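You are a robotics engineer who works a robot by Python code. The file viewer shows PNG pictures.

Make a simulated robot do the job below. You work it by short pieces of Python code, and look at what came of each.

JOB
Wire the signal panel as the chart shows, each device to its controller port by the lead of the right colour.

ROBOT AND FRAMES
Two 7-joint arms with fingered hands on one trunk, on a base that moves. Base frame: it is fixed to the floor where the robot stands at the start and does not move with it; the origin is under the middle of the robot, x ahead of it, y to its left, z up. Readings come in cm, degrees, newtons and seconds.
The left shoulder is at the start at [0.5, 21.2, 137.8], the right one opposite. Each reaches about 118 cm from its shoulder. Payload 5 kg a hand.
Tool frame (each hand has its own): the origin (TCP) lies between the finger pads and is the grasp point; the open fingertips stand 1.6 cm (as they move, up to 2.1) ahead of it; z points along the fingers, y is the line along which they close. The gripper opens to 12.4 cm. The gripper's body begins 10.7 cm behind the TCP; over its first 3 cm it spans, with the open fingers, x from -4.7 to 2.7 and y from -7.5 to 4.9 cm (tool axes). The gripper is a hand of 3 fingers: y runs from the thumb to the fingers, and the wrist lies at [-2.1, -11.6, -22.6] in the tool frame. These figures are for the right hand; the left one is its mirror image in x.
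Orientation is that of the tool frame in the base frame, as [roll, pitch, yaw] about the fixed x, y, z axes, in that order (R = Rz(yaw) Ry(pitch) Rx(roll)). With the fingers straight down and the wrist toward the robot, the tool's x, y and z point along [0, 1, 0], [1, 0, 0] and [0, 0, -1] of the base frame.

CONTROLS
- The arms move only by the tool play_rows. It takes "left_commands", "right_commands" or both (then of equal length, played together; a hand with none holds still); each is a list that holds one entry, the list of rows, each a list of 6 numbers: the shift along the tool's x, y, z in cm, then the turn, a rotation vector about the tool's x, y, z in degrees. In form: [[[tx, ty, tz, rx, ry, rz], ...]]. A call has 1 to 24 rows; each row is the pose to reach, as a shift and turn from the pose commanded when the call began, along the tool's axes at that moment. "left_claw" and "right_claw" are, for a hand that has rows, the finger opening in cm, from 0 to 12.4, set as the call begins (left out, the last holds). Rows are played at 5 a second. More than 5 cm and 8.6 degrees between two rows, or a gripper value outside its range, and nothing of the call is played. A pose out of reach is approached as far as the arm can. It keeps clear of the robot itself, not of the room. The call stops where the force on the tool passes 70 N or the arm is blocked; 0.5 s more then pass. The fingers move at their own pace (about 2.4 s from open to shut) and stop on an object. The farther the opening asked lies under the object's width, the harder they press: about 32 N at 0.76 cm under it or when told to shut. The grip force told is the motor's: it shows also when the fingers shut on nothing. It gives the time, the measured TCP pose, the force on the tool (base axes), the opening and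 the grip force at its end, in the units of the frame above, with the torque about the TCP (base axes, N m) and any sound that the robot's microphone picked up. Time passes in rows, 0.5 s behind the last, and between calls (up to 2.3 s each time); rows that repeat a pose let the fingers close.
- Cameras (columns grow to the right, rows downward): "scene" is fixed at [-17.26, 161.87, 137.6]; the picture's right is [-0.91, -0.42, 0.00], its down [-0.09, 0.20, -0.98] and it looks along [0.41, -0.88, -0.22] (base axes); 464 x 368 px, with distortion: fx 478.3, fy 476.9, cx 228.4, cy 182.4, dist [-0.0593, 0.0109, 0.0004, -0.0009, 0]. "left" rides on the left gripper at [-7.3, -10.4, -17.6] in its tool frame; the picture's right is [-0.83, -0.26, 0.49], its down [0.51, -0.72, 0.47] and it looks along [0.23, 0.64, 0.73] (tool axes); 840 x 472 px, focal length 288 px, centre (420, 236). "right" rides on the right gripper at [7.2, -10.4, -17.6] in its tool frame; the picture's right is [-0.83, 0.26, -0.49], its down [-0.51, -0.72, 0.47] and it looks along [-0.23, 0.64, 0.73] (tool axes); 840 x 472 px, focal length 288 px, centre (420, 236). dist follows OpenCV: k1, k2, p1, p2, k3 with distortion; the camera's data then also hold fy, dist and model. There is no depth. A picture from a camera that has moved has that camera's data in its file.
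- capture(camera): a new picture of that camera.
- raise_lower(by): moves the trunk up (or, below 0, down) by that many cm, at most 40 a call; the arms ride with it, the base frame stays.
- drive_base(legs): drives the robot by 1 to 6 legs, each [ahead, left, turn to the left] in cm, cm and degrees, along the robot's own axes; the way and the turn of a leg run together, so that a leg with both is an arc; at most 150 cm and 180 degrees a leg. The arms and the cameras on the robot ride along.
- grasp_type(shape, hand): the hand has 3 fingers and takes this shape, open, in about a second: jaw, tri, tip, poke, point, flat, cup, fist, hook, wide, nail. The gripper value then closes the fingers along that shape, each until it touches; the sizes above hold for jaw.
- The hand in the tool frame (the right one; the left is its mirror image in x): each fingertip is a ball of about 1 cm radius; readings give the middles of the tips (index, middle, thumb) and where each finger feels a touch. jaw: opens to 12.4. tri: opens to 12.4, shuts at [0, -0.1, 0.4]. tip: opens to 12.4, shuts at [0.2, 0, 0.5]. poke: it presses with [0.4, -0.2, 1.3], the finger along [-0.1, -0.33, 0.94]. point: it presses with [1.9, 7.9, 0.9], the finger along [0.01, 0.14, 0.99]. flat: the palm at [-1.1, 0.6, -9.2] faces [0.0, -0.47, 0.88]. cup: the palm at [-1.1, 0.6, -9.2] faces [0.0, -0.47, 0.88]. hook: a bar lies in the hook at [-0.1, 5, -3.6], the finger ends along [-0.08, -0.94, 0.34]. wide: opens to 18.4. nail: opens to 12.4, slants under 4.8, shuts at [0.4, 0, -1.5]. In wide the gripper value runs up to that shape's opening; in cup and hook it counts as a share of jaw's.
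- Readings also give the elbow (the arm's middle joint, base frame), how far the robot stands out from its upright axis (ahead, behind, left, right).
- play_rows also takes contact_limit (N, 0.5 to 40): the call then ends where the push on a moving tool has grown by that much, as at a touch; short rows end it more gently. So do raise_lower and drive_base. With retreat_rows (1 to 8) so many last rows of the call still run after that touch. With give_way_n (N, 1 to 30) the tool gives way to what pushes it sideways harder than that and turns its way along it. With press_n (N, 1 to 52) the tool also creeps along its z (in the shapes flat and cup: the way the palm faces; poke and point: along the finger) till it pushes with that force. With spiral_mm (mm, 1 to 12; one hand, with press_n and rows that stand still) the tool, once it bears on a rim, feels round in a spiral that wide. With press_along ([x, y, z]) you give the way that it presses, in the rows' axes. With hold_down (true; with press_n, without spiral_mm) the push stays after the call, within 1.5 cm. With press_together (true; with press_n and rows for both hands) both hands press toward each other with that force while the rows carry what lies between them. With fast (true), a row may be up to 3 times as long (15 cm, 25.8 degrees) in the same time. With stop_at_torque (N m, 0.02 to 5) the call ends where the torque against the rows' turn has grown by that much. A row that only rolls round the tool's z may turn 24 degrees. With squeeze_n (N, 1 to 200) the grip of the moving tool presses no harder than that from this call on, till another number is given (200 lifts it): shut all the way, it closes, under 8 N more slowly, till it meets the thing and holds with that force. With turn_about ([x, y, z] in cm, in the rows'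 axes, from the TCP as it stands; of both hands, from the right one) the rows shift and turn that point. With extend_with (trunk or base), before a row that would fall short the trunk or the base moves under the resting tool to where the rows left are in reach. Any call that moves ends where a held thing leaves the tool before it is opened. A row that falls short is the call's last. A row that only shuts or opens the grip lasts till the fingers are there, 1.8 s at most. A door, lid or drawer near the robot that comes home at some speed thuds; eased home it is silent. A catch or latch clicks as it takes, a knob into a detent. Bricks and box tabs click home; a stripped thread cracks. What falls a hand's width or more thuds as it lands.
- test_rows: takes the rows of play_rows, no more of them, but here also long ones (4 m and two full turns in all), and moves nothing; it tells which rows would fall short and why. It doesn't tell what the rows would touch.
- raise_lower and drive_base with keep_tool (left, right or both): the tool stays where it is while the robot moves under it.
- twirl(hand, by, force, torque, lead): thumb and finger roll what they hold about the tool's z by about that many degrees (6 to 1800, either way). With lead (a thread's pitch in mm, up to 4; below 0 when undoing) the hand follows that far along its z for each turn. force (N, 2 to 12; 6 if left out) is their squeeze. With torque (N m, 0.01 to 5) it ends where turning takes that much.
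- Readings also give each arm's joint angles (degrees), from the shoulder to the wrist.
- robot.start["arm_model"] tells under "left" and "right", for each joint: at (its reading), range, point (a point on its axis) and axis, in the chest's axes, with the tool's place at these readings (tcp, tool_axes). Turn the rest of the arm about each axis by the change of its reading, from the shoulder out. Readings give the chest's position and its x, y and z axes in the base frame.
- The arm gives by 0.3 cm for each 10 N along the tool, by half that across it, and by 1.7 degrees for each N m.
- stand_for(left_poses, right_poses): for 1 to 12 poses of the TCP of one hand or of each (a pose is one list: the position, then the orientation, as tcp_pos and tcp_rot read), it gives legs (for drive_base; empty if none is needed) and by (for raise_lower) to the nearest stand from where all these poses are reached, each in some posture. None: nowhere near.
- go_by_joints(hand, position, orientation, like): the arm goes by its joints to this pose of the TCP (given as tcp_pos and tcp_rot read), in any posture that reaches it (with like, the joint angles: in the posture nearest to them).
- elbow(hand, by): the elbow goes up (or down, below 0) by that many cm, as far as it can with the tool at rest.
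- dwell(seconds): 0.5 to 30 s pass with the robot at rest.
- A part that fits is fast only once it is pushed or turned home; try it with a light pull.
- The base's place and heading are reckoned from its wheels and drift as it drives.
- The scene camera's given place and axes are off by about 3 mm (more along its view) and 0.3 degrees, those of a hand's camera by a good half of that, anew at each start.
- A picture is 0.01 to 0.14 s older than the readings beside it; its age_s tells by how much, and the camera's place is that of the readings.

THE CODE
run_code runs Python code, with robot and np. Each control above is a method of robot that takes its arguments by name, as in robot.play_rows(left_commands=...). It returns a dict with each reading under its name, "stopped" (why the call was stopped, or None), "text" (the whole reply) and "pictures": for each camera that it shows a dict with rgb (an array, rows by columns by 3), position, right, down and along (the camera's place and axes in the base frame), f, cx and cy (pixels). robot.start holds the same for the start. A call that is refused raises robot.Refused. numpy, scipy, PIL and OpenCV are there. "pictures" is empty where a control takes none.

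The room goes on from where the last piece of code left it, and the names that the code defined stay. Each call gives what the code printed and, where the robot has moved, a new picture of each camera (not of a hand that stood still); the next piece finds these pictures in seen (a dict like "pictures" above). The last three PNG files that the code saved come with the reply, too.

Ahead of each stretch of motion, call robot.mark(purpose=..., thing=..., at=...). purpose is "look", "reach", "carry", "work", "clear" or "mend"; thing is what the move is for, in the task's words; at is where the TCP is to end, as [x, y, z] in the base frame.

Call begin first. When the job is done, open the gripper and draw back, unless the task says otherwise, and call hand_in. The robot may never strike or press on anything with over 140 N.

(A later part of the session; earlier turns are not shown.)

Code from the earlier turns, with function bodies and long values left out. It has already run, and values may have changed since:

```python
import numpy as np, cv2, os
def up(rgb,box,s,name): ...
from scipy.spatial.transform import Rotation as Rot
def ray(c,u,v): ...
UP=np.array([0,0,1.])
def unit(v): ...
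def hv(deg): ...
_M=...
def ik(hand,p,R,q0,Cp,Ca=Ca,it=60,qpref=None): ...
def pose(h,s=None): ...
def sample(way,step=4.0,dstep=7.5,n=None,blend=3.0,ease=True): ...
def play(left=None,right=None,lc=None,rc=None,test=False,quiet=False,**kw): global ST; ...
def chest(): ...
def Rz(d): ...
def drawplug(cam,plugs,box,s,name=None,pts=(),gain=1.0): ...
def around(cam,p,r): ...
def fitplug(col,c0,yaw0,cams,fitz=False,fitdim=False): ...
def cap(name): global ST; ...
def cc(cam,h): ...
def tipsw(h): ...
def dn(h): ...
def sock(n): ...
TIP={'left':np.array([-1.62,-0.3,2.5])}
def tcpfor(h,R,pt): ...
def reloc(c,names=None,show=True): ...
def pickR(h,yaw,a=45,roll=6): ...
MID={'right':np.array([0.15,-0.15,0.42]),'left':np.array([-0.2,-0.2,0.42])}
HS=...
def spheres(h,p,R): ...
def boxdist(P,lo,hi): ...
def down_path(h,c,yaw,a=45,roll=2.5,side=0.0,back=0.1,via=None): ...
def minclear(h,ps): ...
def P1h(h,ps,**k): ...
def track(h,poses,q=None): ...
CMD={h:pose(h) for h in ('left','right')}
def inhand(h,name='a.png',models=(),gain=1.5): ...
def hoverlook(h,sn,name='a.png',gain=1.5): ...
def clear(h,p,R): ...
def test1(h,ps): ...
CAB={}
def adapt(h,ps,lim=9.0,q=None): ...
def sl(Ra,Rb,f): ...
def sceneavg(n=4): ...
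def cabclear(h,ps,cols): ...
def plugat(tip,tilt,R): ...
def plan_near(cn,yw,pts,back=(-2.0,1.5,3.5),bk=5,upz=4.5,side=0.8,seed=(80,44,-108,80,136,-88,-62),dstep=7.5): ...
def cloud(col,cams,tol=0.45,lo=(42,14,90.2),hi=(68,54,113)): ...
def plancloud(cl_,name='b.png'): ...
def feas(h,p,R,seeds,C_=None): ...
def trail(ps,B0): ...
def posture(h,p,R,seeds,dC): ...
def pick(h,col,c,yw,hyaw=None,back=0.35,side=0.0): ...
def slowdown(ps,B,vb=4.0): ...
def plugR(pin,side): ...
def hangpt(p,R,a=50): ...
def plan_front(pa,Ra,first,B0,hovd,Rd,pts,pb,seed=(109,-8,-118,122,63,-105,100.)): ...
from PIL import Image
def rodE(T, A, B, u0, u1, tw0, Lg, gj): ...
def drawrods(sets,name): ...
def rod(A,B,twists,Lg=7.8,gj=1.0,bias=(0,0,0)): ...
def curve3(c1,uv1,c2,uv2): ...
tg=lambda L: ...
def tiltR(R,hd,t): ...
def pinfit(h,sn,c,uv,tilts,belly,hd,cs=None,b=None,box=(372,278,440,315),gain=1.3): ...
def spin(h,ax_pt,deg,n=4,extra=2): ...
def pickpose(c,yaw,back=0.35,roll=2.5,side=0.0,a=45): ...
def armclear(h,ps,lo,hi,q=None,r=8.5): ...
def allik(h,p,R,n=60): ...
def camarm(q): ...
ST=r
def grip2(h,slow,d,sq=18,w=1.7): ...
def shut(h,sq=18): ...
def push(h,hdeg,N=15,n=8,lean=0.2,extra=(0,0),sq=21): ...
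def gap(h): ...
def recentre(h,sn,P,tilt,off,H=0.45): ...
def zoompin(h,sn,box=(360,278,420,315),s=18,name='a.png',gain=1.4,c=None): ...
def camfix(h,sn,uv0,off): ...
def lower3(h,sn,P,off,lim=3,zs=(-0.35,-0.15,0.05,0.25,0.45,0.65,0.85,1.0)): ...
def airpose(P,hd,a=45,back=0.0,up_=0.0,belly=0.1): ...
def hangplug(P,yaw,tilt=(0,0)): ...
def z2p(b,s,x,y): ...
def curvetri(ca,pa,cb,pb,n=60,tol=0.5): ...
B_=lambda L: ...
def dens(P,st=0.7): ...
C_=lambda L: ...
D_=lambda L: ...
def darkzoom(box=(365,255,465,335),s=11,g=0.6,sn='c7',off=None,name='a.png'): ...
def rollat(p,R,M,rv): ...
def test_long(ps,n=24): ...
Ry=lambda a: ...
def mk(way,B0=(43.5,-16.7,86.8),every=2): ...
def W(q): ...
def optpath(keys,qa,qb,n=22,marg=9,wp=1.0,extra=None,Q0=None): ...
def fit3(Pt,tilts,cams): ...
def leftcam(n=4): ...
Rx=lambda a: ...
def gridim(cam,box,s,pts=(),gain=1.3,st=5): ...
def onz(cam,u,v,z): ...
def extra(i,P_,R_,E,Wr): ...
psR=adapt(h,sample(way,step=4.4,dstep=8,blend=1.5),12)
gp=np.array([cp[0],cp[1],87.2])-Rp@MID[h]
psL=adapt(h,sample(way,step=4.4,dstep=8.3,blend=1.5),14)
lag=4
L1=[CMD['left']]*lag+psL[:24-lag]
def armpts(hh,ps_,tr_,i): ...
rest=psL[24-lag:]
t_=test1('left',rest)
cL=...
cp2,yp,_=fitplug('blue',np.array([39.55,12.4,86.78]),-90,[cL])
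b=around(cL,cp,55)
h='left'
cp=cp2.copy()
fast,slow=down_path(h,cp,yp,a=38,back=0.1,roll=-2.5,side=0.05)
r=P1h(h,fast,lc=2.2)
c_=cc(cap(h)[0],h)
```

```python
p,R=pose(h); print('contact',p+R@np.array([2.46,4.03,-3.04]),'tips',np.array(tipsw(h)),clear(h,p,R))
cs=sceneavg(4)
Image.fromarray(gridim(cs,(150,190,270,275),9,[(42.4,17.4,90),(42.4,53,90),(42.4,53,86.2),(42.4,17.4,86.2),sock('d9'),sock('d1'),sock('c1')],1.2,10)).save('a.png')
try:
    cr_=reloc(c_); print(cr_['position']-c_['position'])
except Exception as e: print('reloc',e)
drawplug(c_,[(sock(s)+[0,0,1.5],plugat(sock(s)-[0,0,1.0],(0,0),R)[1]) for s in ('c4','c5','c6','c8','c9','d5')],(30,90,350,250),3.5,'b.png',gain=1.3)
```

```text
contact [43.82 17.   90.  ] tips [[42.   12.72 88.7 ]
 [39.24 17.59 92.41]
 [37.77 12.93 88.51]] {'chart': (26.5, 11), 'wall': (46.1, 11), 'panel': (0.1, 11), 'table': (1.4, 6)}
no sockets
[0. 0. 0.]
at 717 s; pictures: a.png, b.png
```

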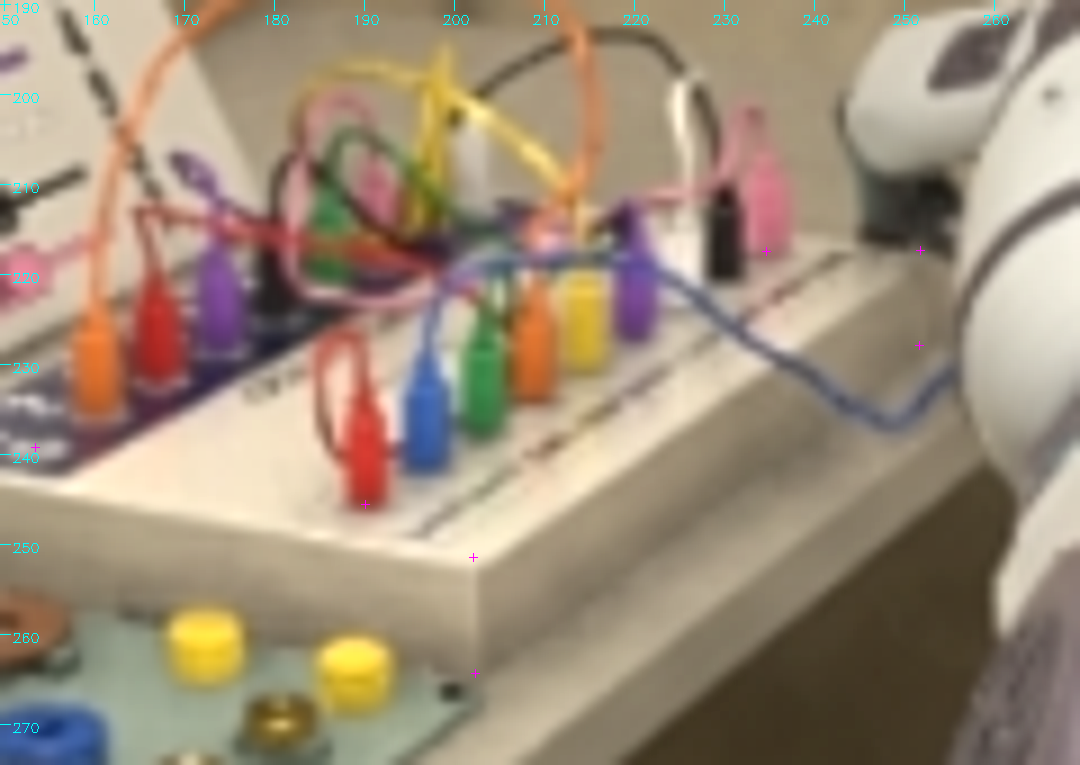

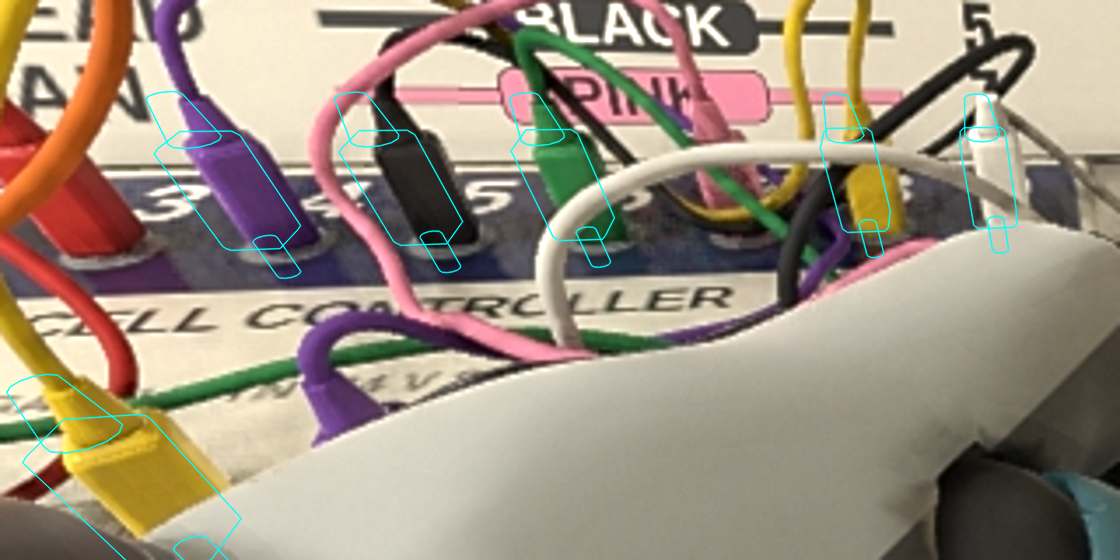

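```python
def chain(pts,n=5):
    pts=np.array(pts,float); return np.vstack([np.linspace(pts[i],pts[i+1],n) for i in range(len(pts)-1)])
HD=np.vstack([chain([(-1.8,4,-9,1.5),(-1.5,4.8,-6.5,1.25),(-1.4,5.9,-3.3,1.15),(-1.4,3.9,-3.3,1.08),(-1.4,1.9,-3.5,1.05),(-1.3,-0.4,-5.7,1.0)]),
              chain([(0.8,4,-9,1.6),(0.8,4.5,-6.5,1.3),(0.6,4.6,-3.8,1.2),(0.3,3.4,-1.2,1.1),(0.2,2.1,0.5,1.0)]),HS[17:]])
HD[:,0]*=-1
def clr2(g,R_):
    S=g+HD[:,:3]@R_.T; rr=HD[:,3]
    return round(float((boxdist(S,(42.3,16.6,84),(65,53,90))-rr).min()),2),round(float((boxdist(S,(46.9,18.9,90),(48.3,20.3,96.5))-rr).min()),2),round(float((boxdist(S,(46.9,22.6,90),(48.3,50,97))-rr).min()),2)
print(clr2(p,R))
for a in (40,36,32):
    for th in (8,13,18,23):
        out=[]
        for ro in (-2.5,-7):
            R_=pickR(h,yp-th,a,ro); g=np.array([cp[0],cp[1]-0.05,87.15])-R_@MID[h]; out.append(clr2(g,R_))
        print(a,th,out)
```

```text
(-0.19, 1.22, 2.76)
40 8 [(-0.61, 0.82, 2.64), (-0.29, 1.22, 2.9)]
40 13 [(-0.21, 0.33, 2.3), (-0.12, 0.78, 2.79)]
40 18 [(-0.3, -0.08, 1.71), (-0.13, 0.31, 2.13)]
40 23 [(-0.36, -0.1, 1.26), (-0.31, 0.07, 1.58)]
36 8 [(-0.23, 0.96, 3.04), (0.08, 1.42, 3.29)]
36 13 [(-0.04, 0.52, 2.61), (0.05, 1.0, 3.12)]
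36 18 [(-0.06, 0.26, 2.1), (0.05, 0.62, 2.53)]
36 23 [(-0.09, 0.33, 1.72), (-0.03, 0.48, 2.05)]
32 8 [(0.16, 1.14, 3.47), (0.23, 1.64, 3.73)]
32 13 [(0.17, 0.79, 2.99), (0.27, 1.26, 3.5)]
32 18 [(0.25, 0.66, 2.55), (0.28, 0.99, 2.98)]
32 23 [(0.24, 0.8, 2.24), (0.3, 0.94, 2.56)]
at 717 s; pictures: none, as the robot has not moved
```

```python
cp=np.array([39.52,12.24,86.78])
Rg=pickR(h,yp-12,34.5,-5); g=np.array([cp[0],cp[1]+0.05,87.15])-Rg@MID[h]; print(clr2(g,Rg))
robot.mark(purpose='mend',thing='loose plug of the blue lead, grip turned clear of the panel corner',at=[float(x) for x in g])
p,R=pose(h); CMD[h]=(p-0.03*np.array(ST[h+'_wrist_force']),R)
ps=[(p+[-0.1,-0.3,0.3],sl(R,Rg,0.3)),(g+[0,0,1.7],sl(R,Rg,0.75)),(g+[0,0,1.1],Rg),(g+[0,0,0.75],Rg)]
print([clr2(*x) for x in ps],test1(h,ps))
r=P1h(h,ps,lc=2.0)
c_=cc(cap(h)[0],h); drawplug(c_,[(cp,Rz(yp))],(375,255,475,345),10,'a.png',pts=tipsw(h),gain=1.4); print(np.array(tipsw(h))-cp)
```

```text
(0.08, 1.0, 3.18)
[(0.36, 1.37, 2.96), (0.67, 1.17, 3.22), (0.4, 1.0, 3.18), (0.25, 1.0, 3.18)] every row is in reach
left err [-0.15 -0.09 -0.14] 0.89
t 718.4 stopped: None
left p [39.63, 12.56, 88.01] rot [174.9, 34.5, 76.0] F [-0.4, -0.6, 0.7] w 2.21 g 0.1 q [31.2, 13.7, -69.1, 111.0, 2.2, -60.0, 79.1] elb [17.66, 70.55, 95.65]
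  | left joints allow a turn about the tool's z of: [340.0, -90.0]
  | stops so far: 1
[[ 1.92 -0.39  1.08]
 [ 0.27  4.68  5.18]
 [-1.94  0.49  0.87]]
at 718 s; pictures: scene, left, a.png
```

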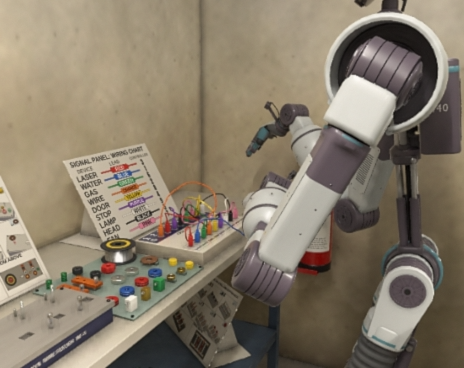

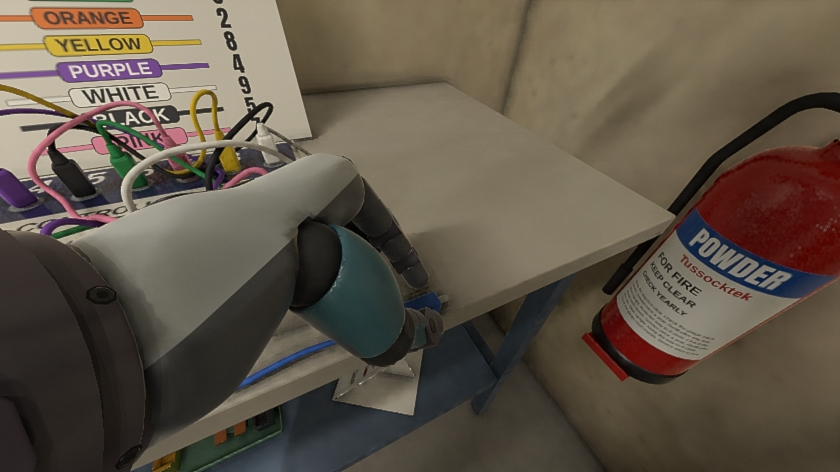

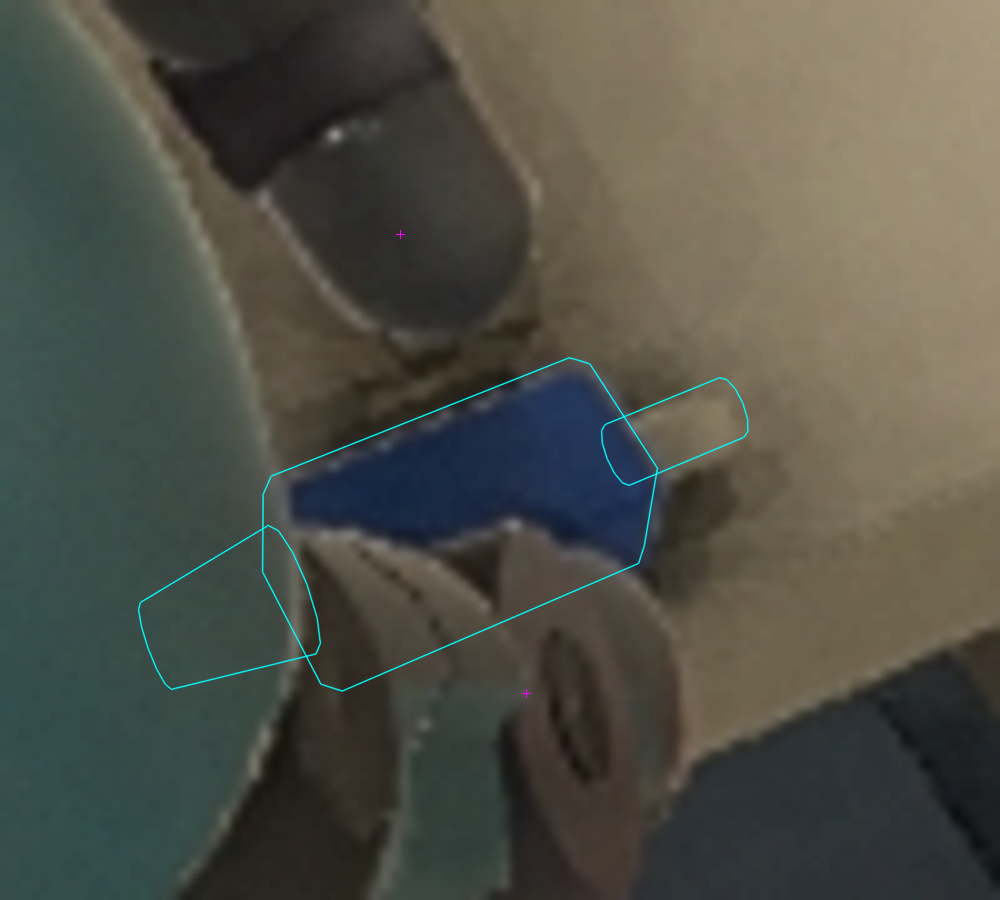

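```python
robot.mark(purpose='reach',thing='loose plug of the blue lead',at=[float(x) for x in g])
p,R=CMD[h]; pt=np.array([g[0]-0.03,g[1]-0.05,p[2]])
r=P1h(h,[(pt-[0,0,0.2],Rg),(pt-[0,0,0.4],Rg)]+[(pt-[0,0,0.45],Rg)]*3,press_n=3.5,press_along=dn(h)); CMD[h]=(pose(h)[0],Rg)
t_=np.array(tipsw(h)); print(t_[[0,2]]-cp,r.get(h+'_touch'))
c_=cc(cap(h)[0],h); drawplug(c_,[(cp,Rz(yp))],(375,255,475,345),10,'a.png',pts=tipsw(h),gain=1.4)
```

```text
left err [-0.13  0.   -0.24] 0.71
t 719.7 stopped: None
left p [39.62, 12.6, 87.46] rot [174.5, 34.8, 75.7] F [-0.2, 0.6, 5.8] w 2.03 g 0.1 q [30.6, 13.7, -69.1, 110.4, 1.5, -58.9, 79.1] elb [17.13, 71.01, 95.45]
  | left_mean force: [-0.19, 0.66, 5.63]
  | left_touch: [[0.49, 1.99, 1.46], -, -]
  | right_mean force: [0.06, 0.27, -0.19]
  | left joints allow a turn about the tool's z of: [340.0, -90.0]
  | stops so far: 1
[[ 1.91 -0.35  0.54]
 [-1.94  0.53  0.31]] [[0.49, 1.99, 1.46], None, None]
at 720 s; pictures: scene, left, a.png
```

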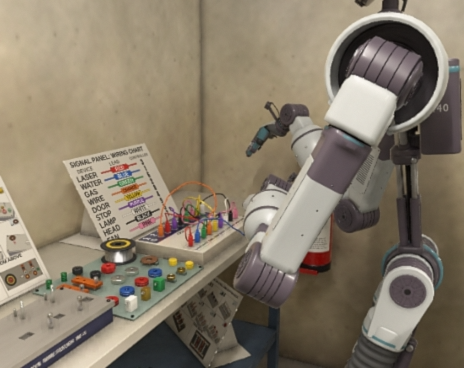

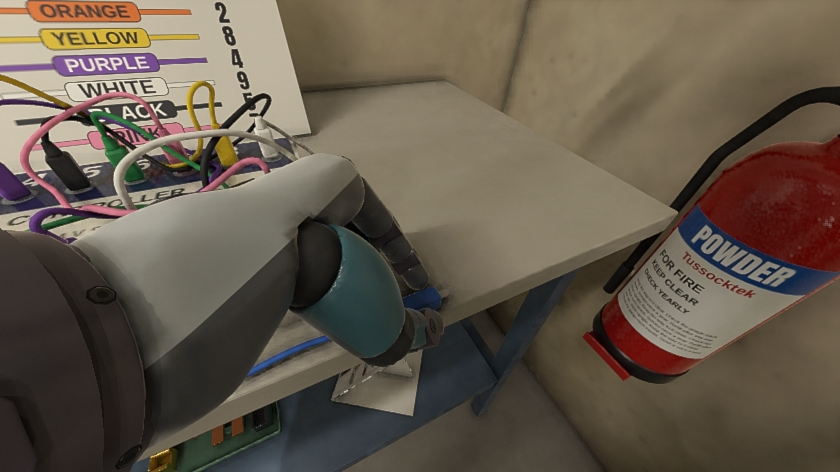

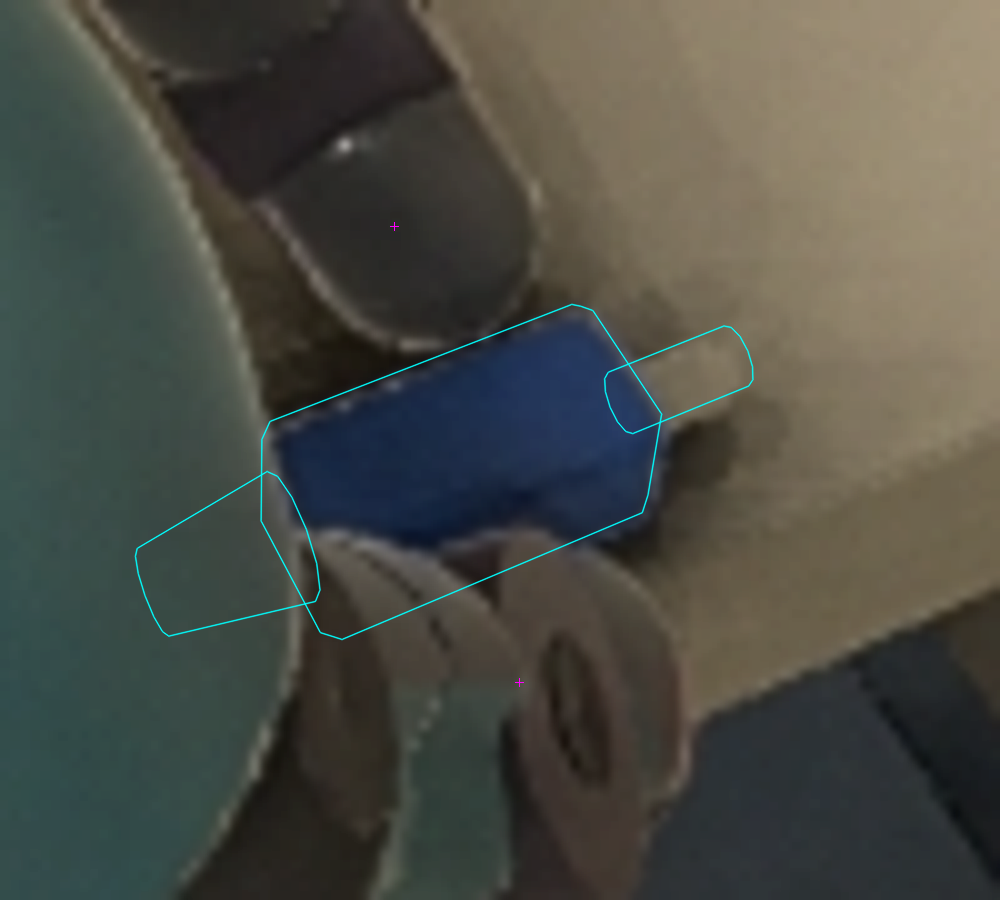

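```python
p,R=CMD[h]; CMD[h]=(p+[0,-0.05,0.03],R); p,R=CMD[h]
r=P1h(h,[(p,R)]*6,squeeze_n=18,press_n=3,press_along=dn(h),lc=0); CMD[h]=(pose(h)[0],R); print(r[h+'_fingertips'],np.array(tipsw(h))[[0,2]]-cp,gap(h))
c_=cc(cap(h)[0],h); drawplug(c_,[(cp,Rz(yp-12))],(375,255,475,345),10,'a.png',pts=tipsw(h),gain=1.5)
```

```text
left err [ 0.05  0.05 -0.03] 0.78
t 721.6 stopped: None
left p [39.67, 12.6, 87.46] rot [174.7, 34.6, 75.9] F [-1.0, 1.1, 3.5] w 0.96 g 18.0 q [30.7, 13.6, -69.1, 110.3, 1.8, -59.2, 79.0] elb [16.93, 70.84, 95.49]
  | left_mean force: [-0.11, -0.13, 2.58]
  | left_touch: [[-0.22, 0.77, 0.63], -, [0.17, -0.86, 0.31]]
  | right_mean force: [0.01, 0.25, 0.14]
  | left joints allow a turn about the tool's z of: [340.0, -90.0]
  | stops so far: 1
[[-0.24, 1.18, 0.51], [1.26, -0.24, -6.98], [0.12, -1.57, 0.32]] [[ 1.23 -0.35  0.49]
 [-1.38  0.57  0.23]] 0.7799640285442546
at 722 s; pictures: scene, left, a.png
```

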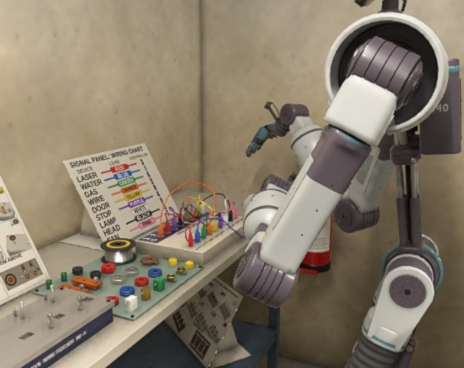

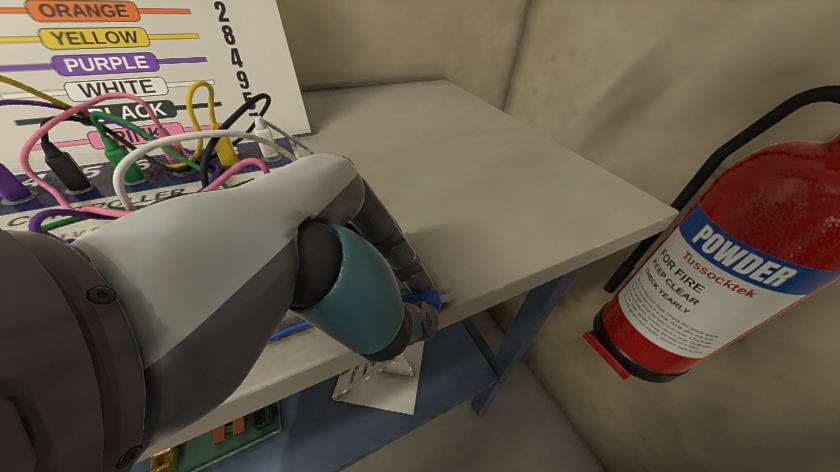

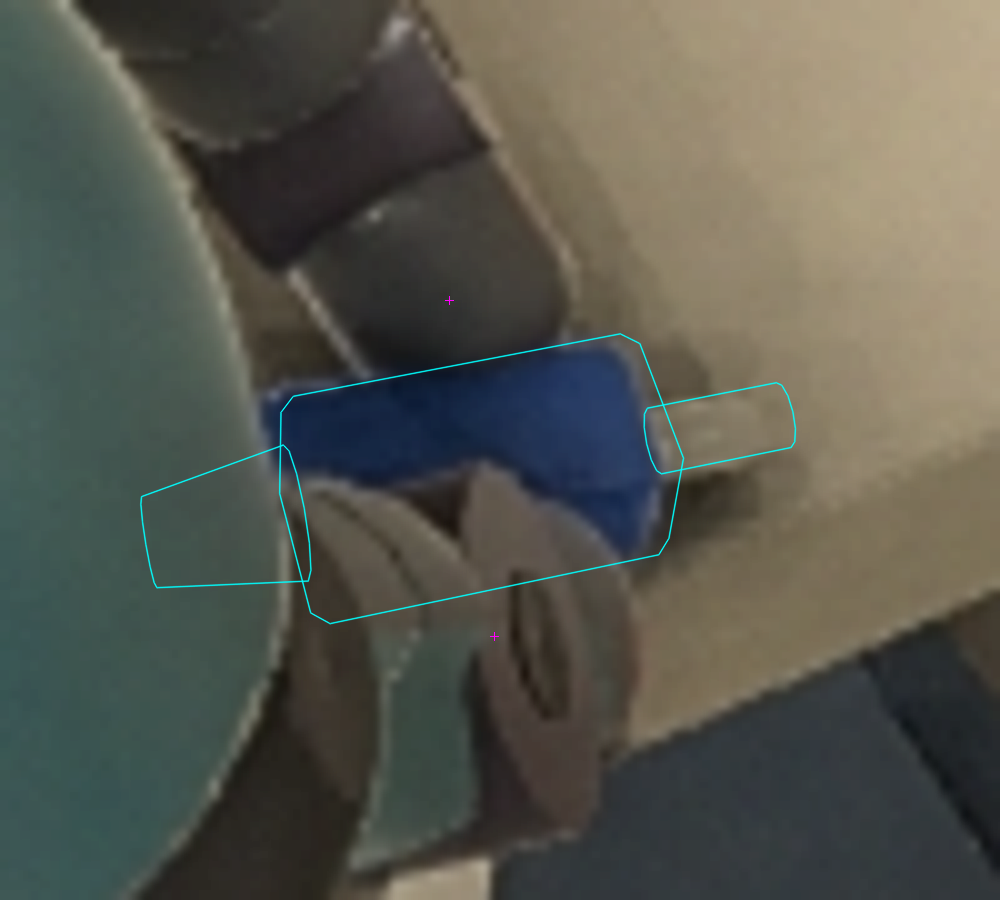

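```python
p,R=pose(h); CMD[h]=(p,R); rg=_M[h]['rg']; C,A=chest()
cg=np.array([39.53,12.4,86.78]); yg=-104.5
drawplug(c_,[(cg,Rz(yg))],(375,255,475,345),10,'a.png',pts=tipsw(h),gain=1.5)
TIP[h]=R.T@(cg+2.4*hv(yg)-p); PIN=R.T@hv(yg); BEL=R.T@-UP; print(TIP[h],PIN,BEL)
def Rins(hd,lean=(0,0)):
    ax=unit(np.array([np.tan(np.radians(lean[0])),np.tan(np.radians(lean[1])),1.]))
    return Rot.align_vectors([-ax,-hv(hd)],[PIN,BEL],weights=[10,1])[0].as_matrix()
cs=sceneavg(4); print('spool',onz(cs,118,243,92.5),onz(cs,118,262,86.6))
for hd in (120,130,140):
    Rc=Rins(hd); pc=tcpfor(h,Rc,sock('c1')+[0,0,-1.05]); q_,ok=ik(h,pc,Rc,np.array([44,45,-50,95,108,-60,-135.]),C,A)
    S,rr=spheres(h,pc,Rc); print(hd,ok,np.round(q_),clear(h,pc,Rc),cabclear(h,[(pc,Rc)],['orange']),cabclear(h,[(pc,Rc)],['redloop']),'cam',np.round(S[23],1),'thumb base',np.round(S[[3,4,5]],1).tolist())
```

```text
[-1.78 -0.29  2.03] [-0.82 -0.06  0.56] [ 0.57 -0.08  0.82]
spool [63.21 62.96 92.5 ] [63.98 62.49 86.6 ]
120 True [  47.   39.  -51.   80.  120.  -78. -153.] {'chart': (10.7, 0), 'wall': (24.0, 22), 'panel': (-0.0, 0), 'table': (3.9, 0)} [5.3] [3.0] cam [61.6 73.1 95.2] thumb base [[61.8, 56.5, 94.2], [60.9, 59.2, 96.1], [59.9, 61.9, 98.1]]
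130 True [  43.   42.  -48.   87.  117.  -68. -147.] {'chart': (10.9, 0), 'wall': (27.8, 22), 'panel': (-0.0, 0), 'table': (3.9, 0)} [5.0] [3.0] cam [57.6 73.  95.2] thumb base [[60.7, 56.7, 94.2], [59.3, 59.2, 96.1], [57.9, 61.7, 98.1]]
140 True [  39.   44.  -47.   93.  114.  -56. -139.] {'chart': (11.2, 0), 'wall': (30.2, 0), 'panel': (-0.0, 0), 'table': (3.9, 0)} [4.6] [2.4] cam [53.7 72.2 95.2] thumb base [[59.6, 56.7, 94.2], [57.8, 58.9, 96.1], [56.0, 61.1, 98.1]]
at 722 s; pictures: a.png
```

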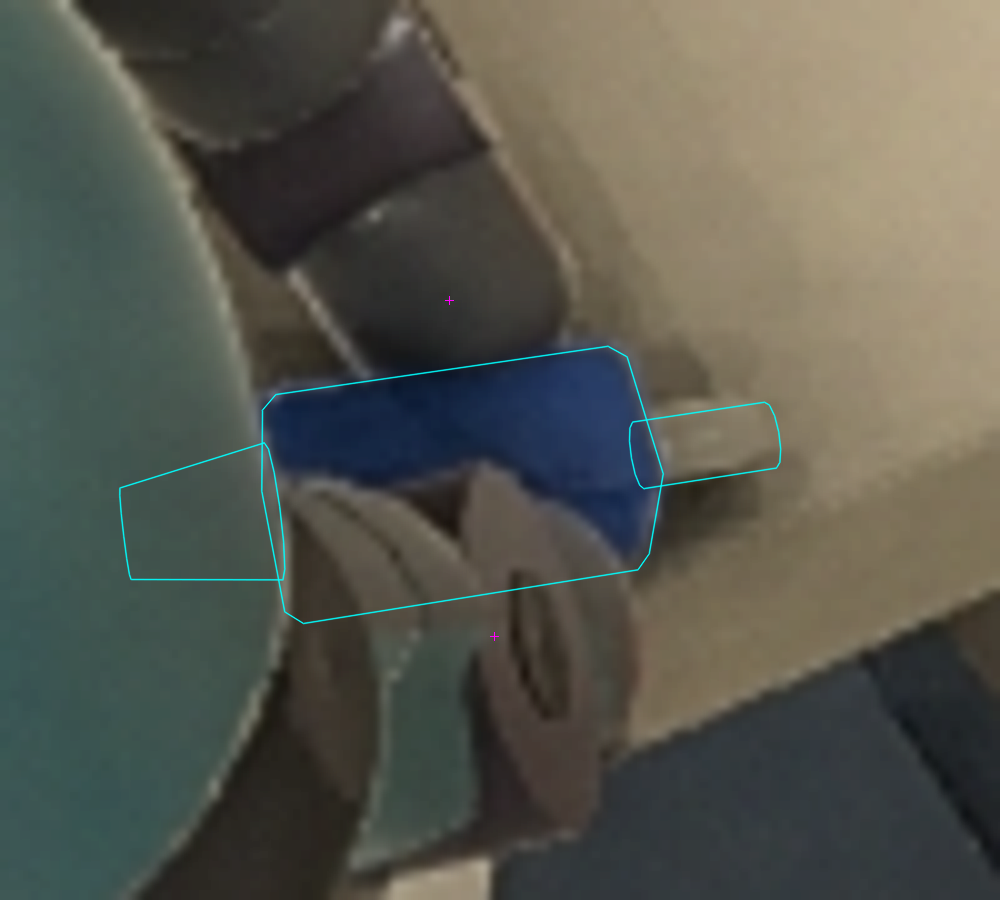

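```python
hd=138; Rc=Rins(hd); hov=tcpfor(h,Rc,sock('c1')+[-0.2,-0.2,2.0]); qn=np.array(ST[h+'_joint angles'],float)
pa=p+[-0.8,0.3,4.5]; qa=track(h,sample([CMD[h],(pa,R)]))[-1]['q']
pb=hov+[-2.0,1.5,4.5]; qb,ok=ik(h,pb,Rc,np.array([40,44,-47,93,114,-58,-140.]),C,A); print(ok,qb,pb)
OB=np.vstack([CAB['orange'],CAB['redloop'],[(47.6,y,96.5) for y in np.arange(20,50,2.)]])
def extra(i,P_,R_,E,Wr):
    S,rr=spheres(h,P_,R_); d=(np.linalg.norm(S[:,None]-OB[None],axis=-1)-rr[:,None]).min(); return np.r_[max(0,4.5-d)*1.5]
Q,T=optpath([pa,(36,20,99),(34.5,34,103.5),(38,49,105),(47,56,104.5),pb],qa,qb,n=20,marg=14,wp=0.7,extra=extra)
way=[W(q)[:2] for q in Q]; way[0]=(pa,R); way[-1]=(pb,Rc)
ps=[(p+[0,0,0.6],R)]+sample([(p+[0,0,0.6],R)]+way+[(hov,Rc)],step=3.2,dstep=8.0,blend=1.5); ps=adapt(h,ps,14); tr=track(h,ps)
for i,t in enumerate(tr):
    if i%2==0 or not t['ok'] or i==len(tr)-1:
        P_,R_=ps[i]; v=sock('d2')+[0,0,4]-P_; print(i,t['ok'],np.round(P_),np.round(t['q']),round(t['dq']),'E',np.round(t['E']),'pin',np.round(R_@PIN,1),'belly',np.round(R_@BEL,1),'to d2 (tool)',np.round(R_.T@v))
print(len(ps),test_long(ps),minclear(h,ps)); print(cabclear(h,ps,['orange','redloop'])); print([clr2(*x)[0] for x in ps[:5]],min(armclear(h,ps,(38.85,-20,82),(93,150,93))))
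```

```text
True [  40.92   49.36  -45.19  101.24  115.78  -58.31 -133.62] [57.45 52.01 99.13]
0 True [40. 13. 88.] [ 31.  14. -69. 111.   2. -60.  79.] 1 E [17. 71. 96.] pin [-0.3 -1.  -0. ] belly [ 0. -0. -1.] to d2 (tool) [ 25.   2. -25.]
2 True [39. 13. 93.] [ 34.  14. -69. 116.   6. -65.  77.] 4 E [19. 72. 97.] pin [-0.3 -1.  -0. ] belly [ 0.  0. -1.] to d2 (tool) [ 28.   1. -20.]
4 True [37. 17. 96.] [ 42.  20. -72. 122.  18. -65.  65.] 7 E [ 24.  76. 101.] pin [-0.5 -0.8 -0.1] belly [ 0.1  0.1 -1. ] to d2 (tool) [ 29.  -5. -13.]
6 True [36. 21. 99.] [ 50.  26. -74. 126.  32. -62.  52.] 7 E [ 28.  80. 107.] pin [-0.7 -0.7 -0.3] belly [ 0.2  0.1 -1. ] to d2 (tool) [ 26. -10.  -6.]
8 True [ 35.  26. 101.] [ 58.  32. -76. 128.  47. -58.  36.] 9 E [ 30.  85. 112.] pin [-0.8 -0.5 -0.4] belly [ 0.3  0.1 -0.9] to d2 (tool) [ 22. -12.   0.]
10 True [ 35.  31. 103.] [ 65.  39. -79. 130.  63. -53.  15.] 11 E [ 31.  90. 118.] pin [-0.9 -0.2 -0.4] belly [ 0.4  0.1 -0.9] to d2 (tool) [ 17. -12.   5.]
12 True [ 35.  37. 104.] [ 69.  46. -79. 130.  80. -52. -10.] 13 E [ 29.  95. 122.] pin [-0.8 -0.  -0.5] belly [ 0.5 -0.  -0.8] to d2 (tool) [ 13. -10.   8.]
14 True [ 37.  43. 104.] [ 70.  53. -78. 129.  93. -53. -36.] 13 E [ 25.  99. 125.] pin [-0.8  0.2 -0.6] belly [ 0.6 -0.2 -0.8] to d2 (tool) [10. -7. 10.]
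16 True [ 39.  49. 105.] [ 69.  59. -75. 126. 104. -56. -60.] 12 E [ 22. 102. 126.] pin [-0.7  0.3 -0.7] belly [ 0.6 -0.3 -0.7] to d2 (tool) [ 7. -2. 12.]
18 True [ 44.  53. 105.] [ 66.  62. -71. 121. 111. -57. -83.] 11 E [ 19. 104. 126.] pin [-0.5  0.3 -0.8] belly [ 0.7 -0.4 -0.6] to d2 (tool) [ 3.  2. 13.]
20 True [ 50.  55. 103.] [  61.   61.  -67.  113.  118.  -55. -107.] 12 E [ 18. 103. 124.] pin [-0.3  0.2 -0.9] belly [ 0.7 -0.6 -0.4] to d2 (tool) [-2.  6. 10.]
22 True [ 55.  53. 100.] [  54.   57.  -63.  105.  123.  -52. -129.] 11 E [ 19. 101. 120.] pin [-0.1  0.1 -1. ] belly [ 0.7 -0.7 -0.1] to d2 (tool) [-6.  9.  4.]
24 True [59. 51. 96.] [  50.   51.  -61.   97.  125.  -51. -141.] 4 E [ 20.  98. 116.] pin [ 0.  0. -1.] belly [ 0.7 -0.7 -0. ] to d2 (tool) [-5. 11. -2.]
25 True [59. 51. 95.] [  50.   50.  -61.   95.  125.  -51. -143.] 2 E [ 21.  97. 115.] pin [ 0. -0. -1.] belly [ 0.7 -0.7 -0. ] to d2 (tool) [-4. 11. -4.]
26 every row is in reach
left fingertips at the last pose, as now bent (base frame): [[58.9, 49.3, 93.8], [56.7, 54.4, 99.2], [61.0, 51.1, 94.1]] {'chart': (12.7, 0, 25), 'wall': (30.4, 0, 25), 'panel': (0.9, 13, 0), 'table': (0.6, 6, 0)}
[11.5, 11.2, 11.1, 11.0, 10.8, 10.9, 11.3, 11.7, 12.2, 12.1, 12.4, 12.7, 13.1, 13.3, 13.0, 11.6, 10.4, 9.4, 8.9, 7.6, 6.2, 5.2, 5.1, 4.3, 2.7, 2.8]
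[0.27, 1.16, 3.88, 4.81, 5.78] 7.0
at 722 s; pictures: scene
```

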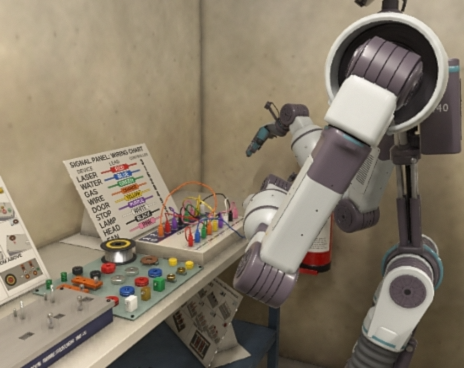

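```python
robot.mark(purpose='carry',thing='blue lead plug to controller port 1',at=[float(x) for x in hov])
r=P1h(h,ps[:17]); print(gap(h),r[h+'_fingertips'])
tc=inhand(h,'a.png',gain=1.4)
cs=sceneavg(3); up(cs['rgb'],(130,130,290,290),6,'b.png')
print(test1(h,ps[17:]))
```

```text
left err [ 0.37 -0.1  -0.3 ] 0.39
t 726.3 stopped: None
left p [39.56, 49.14, 104.52] rot [172.9, -10.2, -22.8] F [0.2, 0.2, 0.0] w 1.15 g 8.4 q [69.0, 58.1, -75.5, 125.1, 104.2, -56.2, -61.0] elb [22.21, 101.46, 125.79]
  | left_touch: [[-0.32, 0.63, 0.57], -, [-0.13, -0.75, 0.25]]
  | left joints allow a turn about the tool's z of: [160.0, -70.0]
  | stops so far: 1
0.8616603572052366 [[-0.24, 1.3, 0.48], [1.34, -0.27, -7.12], [-0.09, -1.55, 0.27]]
every row is in reach
at 726 s; pictures: scene, left, a.png, b.png
```

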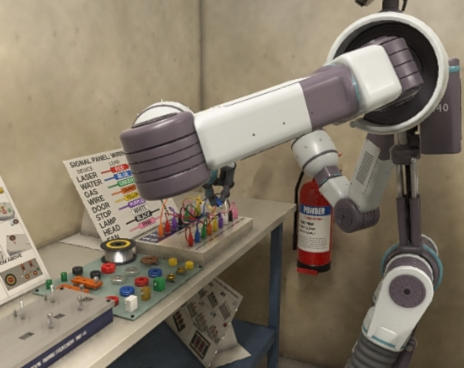

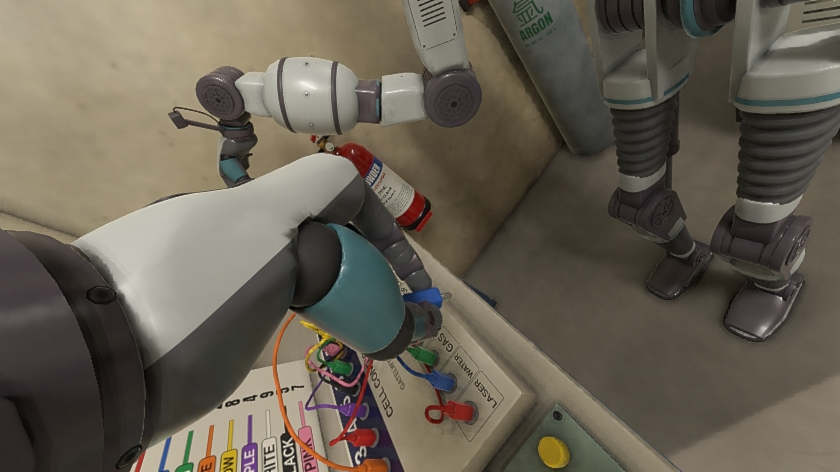

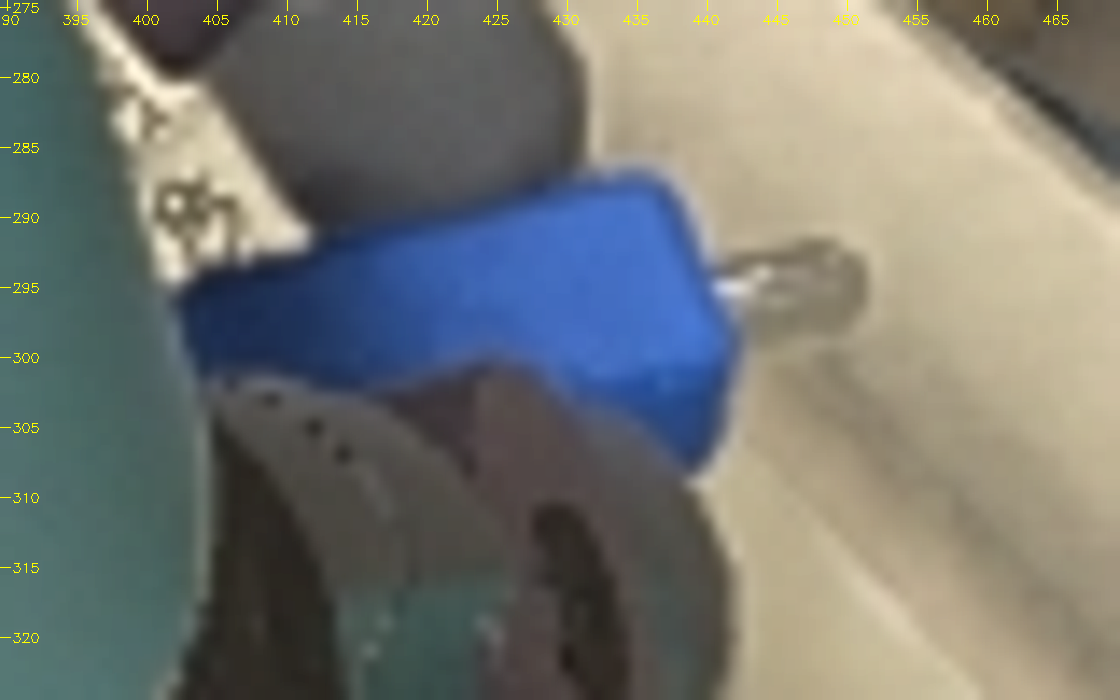

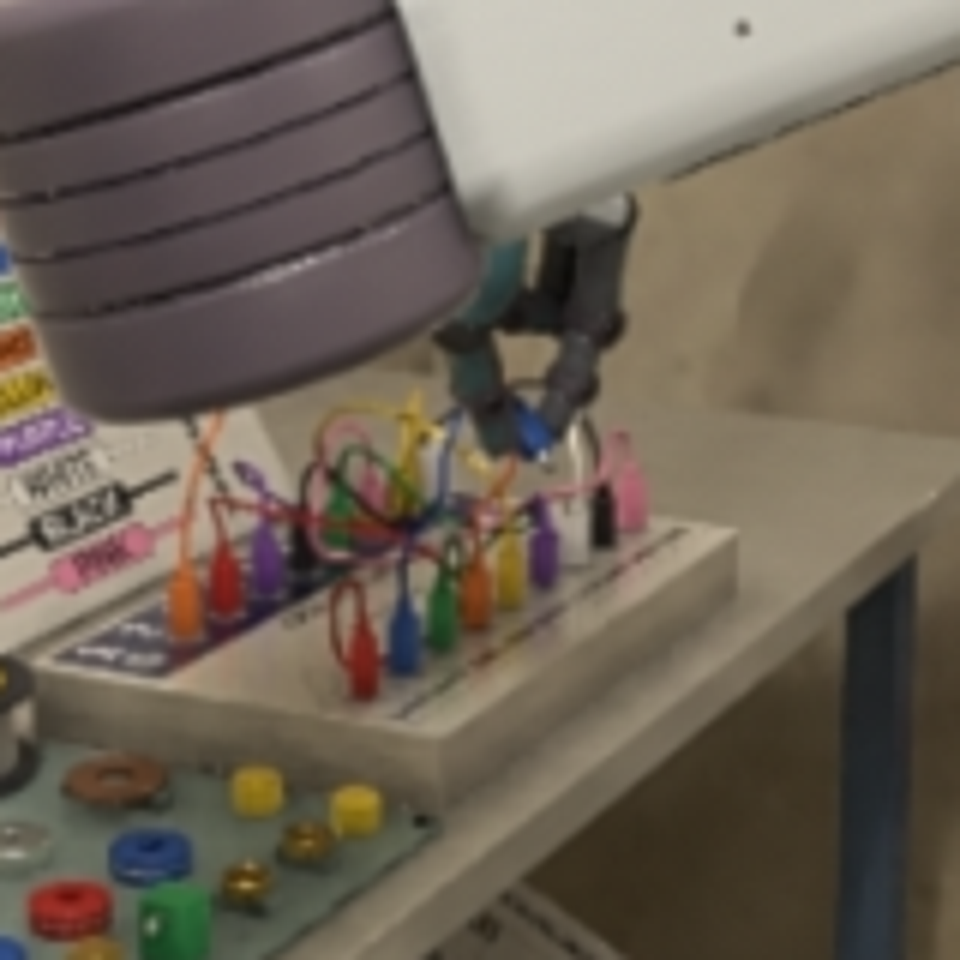

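```python
r=P1h(h,ps[17:]); print(gap(h),r[h+'_fingertips'])
cam,c=hoverlook(h,'c1',gain=1.3); off=c['position']-cc(cam,h)['position']
cs=sceneavg(4); Image.fromarray(gridim(cs,(130,160,250,265),8,[sock('c1')+[0,0,z] for z in range(5)],1.3,10)).save('b.png')
```

```text
left err [-0.09 -0.05 -0.16] 0.38
t 729.4 stopped: None
left p [59.36, 50.46, 94.47] rot [174.0, -55.6, -41.1] F [0.6, -0.3, -0.2] w 1.0 g 8.3 q [50.1, 50.0, -61.8, 95.5, 124.9, -50.5, -143.0] elb [20.51, 97.73, 115.36]
  | left_touch: [[-0.32, 0.58, 0.49], -, [0.03, -0.8, 0.29]]
  | left joints allow a turn about the tool's z of: [210.0, -160.0]
  | stops so far: 1
0.8616603572052366 [[-0.24, 1.3, 0.48], [1.38, -0.27, -7.25], [-0.09, -1.55, 0.27]]
reloc [('c1', [-0.27, 0.24])] [ 0.17  0.01  0.08 -0.02 -0.02  0.04] 0.037478552170398416
at 729 s; pictures: scene, left, a.png, b.png
```

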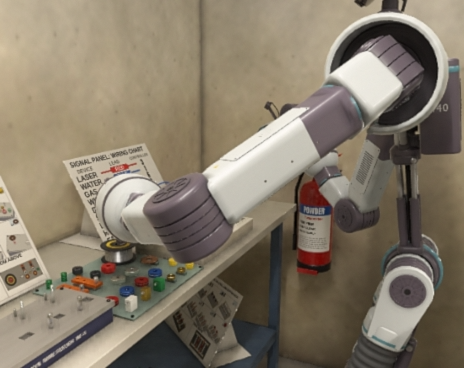

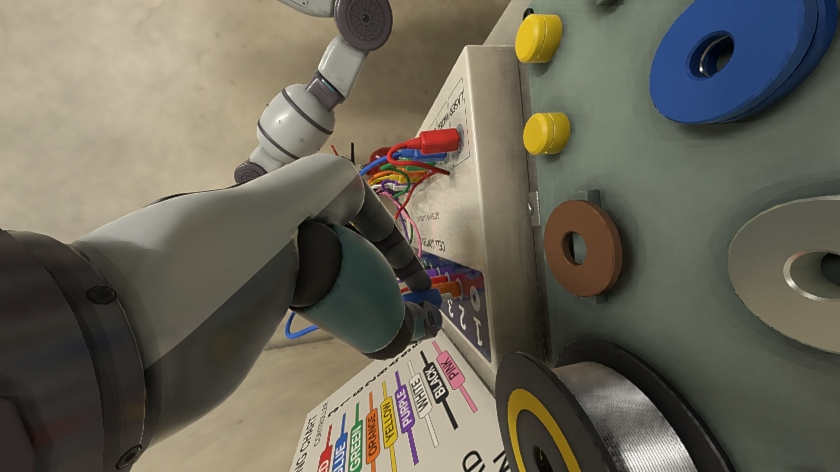

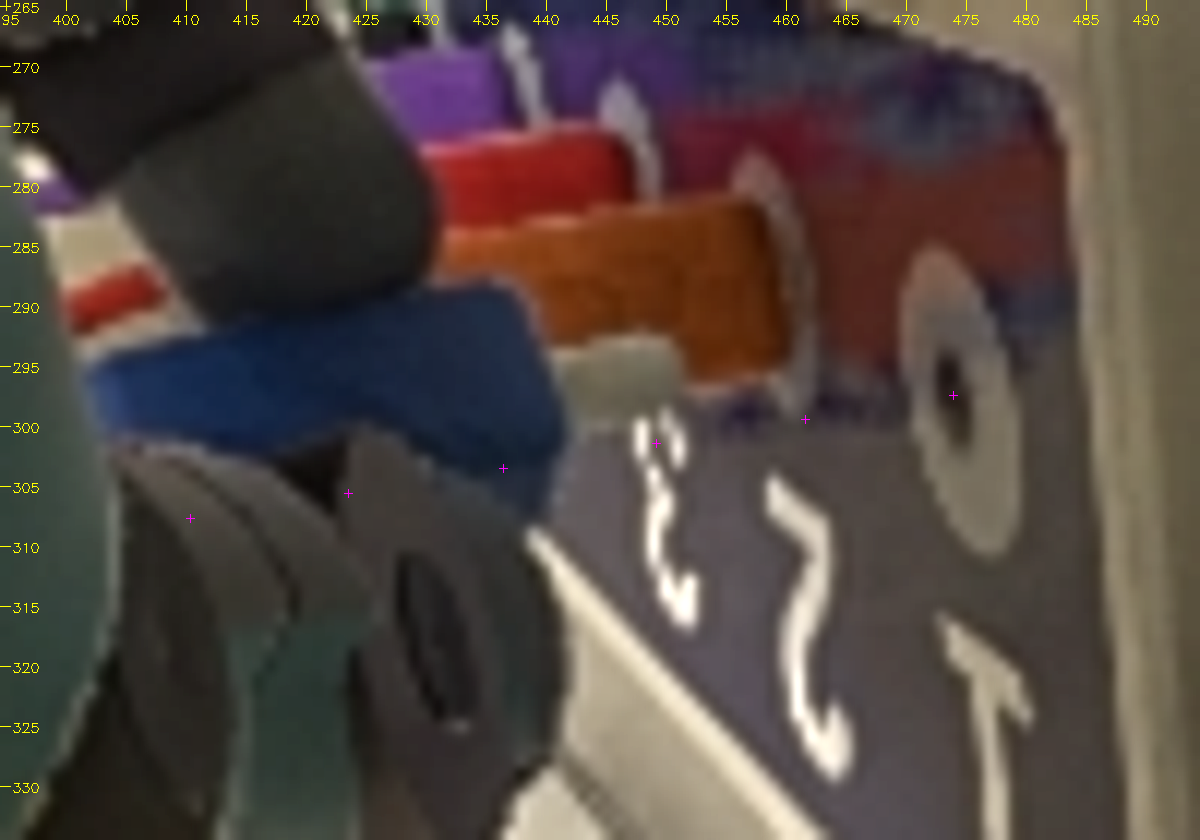

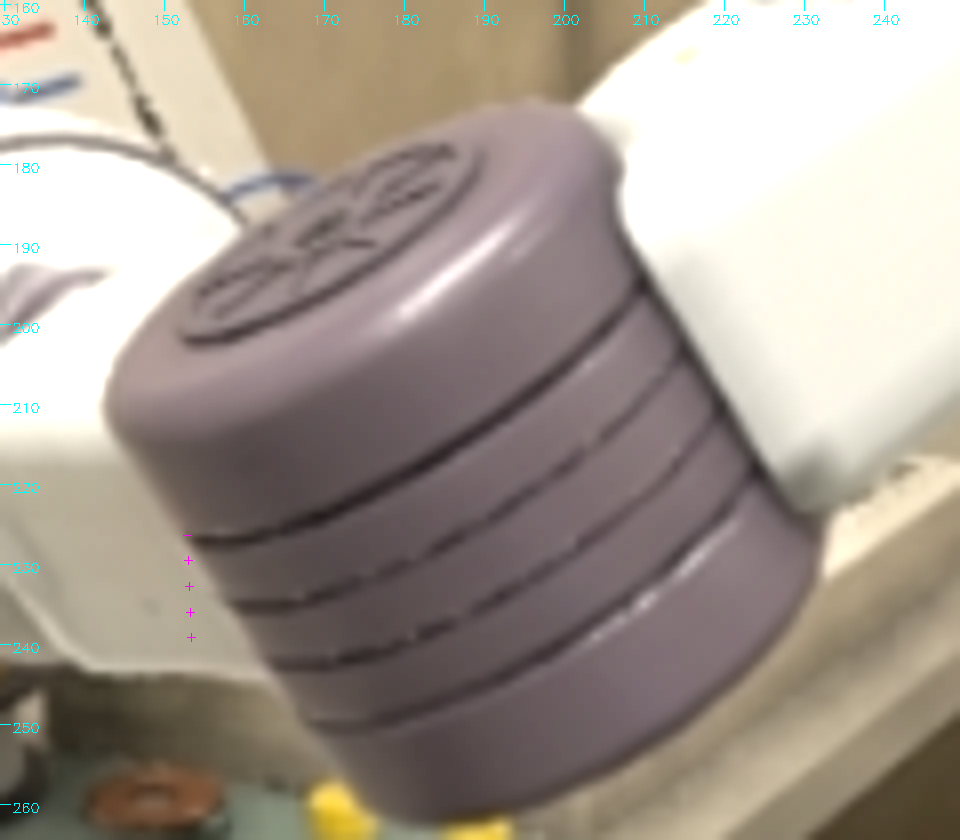

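```python
c=camfix(h,'c1',(473.9,297.6),off); p,R=pose(h)
print(np.round(c['down'],2),ray(c,451.2,295.7)[1],'pinch',np.round(unit(np.array(tipsw(h))[0]-np.array(tipsw(h))[2]),2),'nominal lean',np.round(np.degrees((-R@PIN)[:2]),1))
TL=[(3,0),(4,-5),(5,-10)]
o_,off=pinfit(h,'c1',c,(451.2,295.7),TL,[0.36,0.36,0.36],hd,box=(392,278,460,315),gain=1.6)
print('nominal pin',p+R@TIP[h]+off-sock('c1'))
```

```text
[0.99 0.02 0.11] [ 0.25 -0.93 -0.26] pinch [-0.7  -0.72 -0.03] nominal lean [-0.2  0.1]
(3, 0) 0.36 pin [-0.37 -0.2   1.73] len 2.48 miss [-0.07 -0.02  0.  ]
(4, -5) 0.36 pin [-0.42  0.01  1.79] len 2.43 miss [-0.08 -0.02  0.  ]
(5, -10) 0.36 pin [-0.48  0.21  1.85] len 2.40 miss [-0.1  -0.03  0.  ]
mid [-0.44  0.06  4.2 ] off [0.18 0.01 0.08]
nominal pin [-0.09 -0.25  1.93]
at 729 s; pictures: a.png
```

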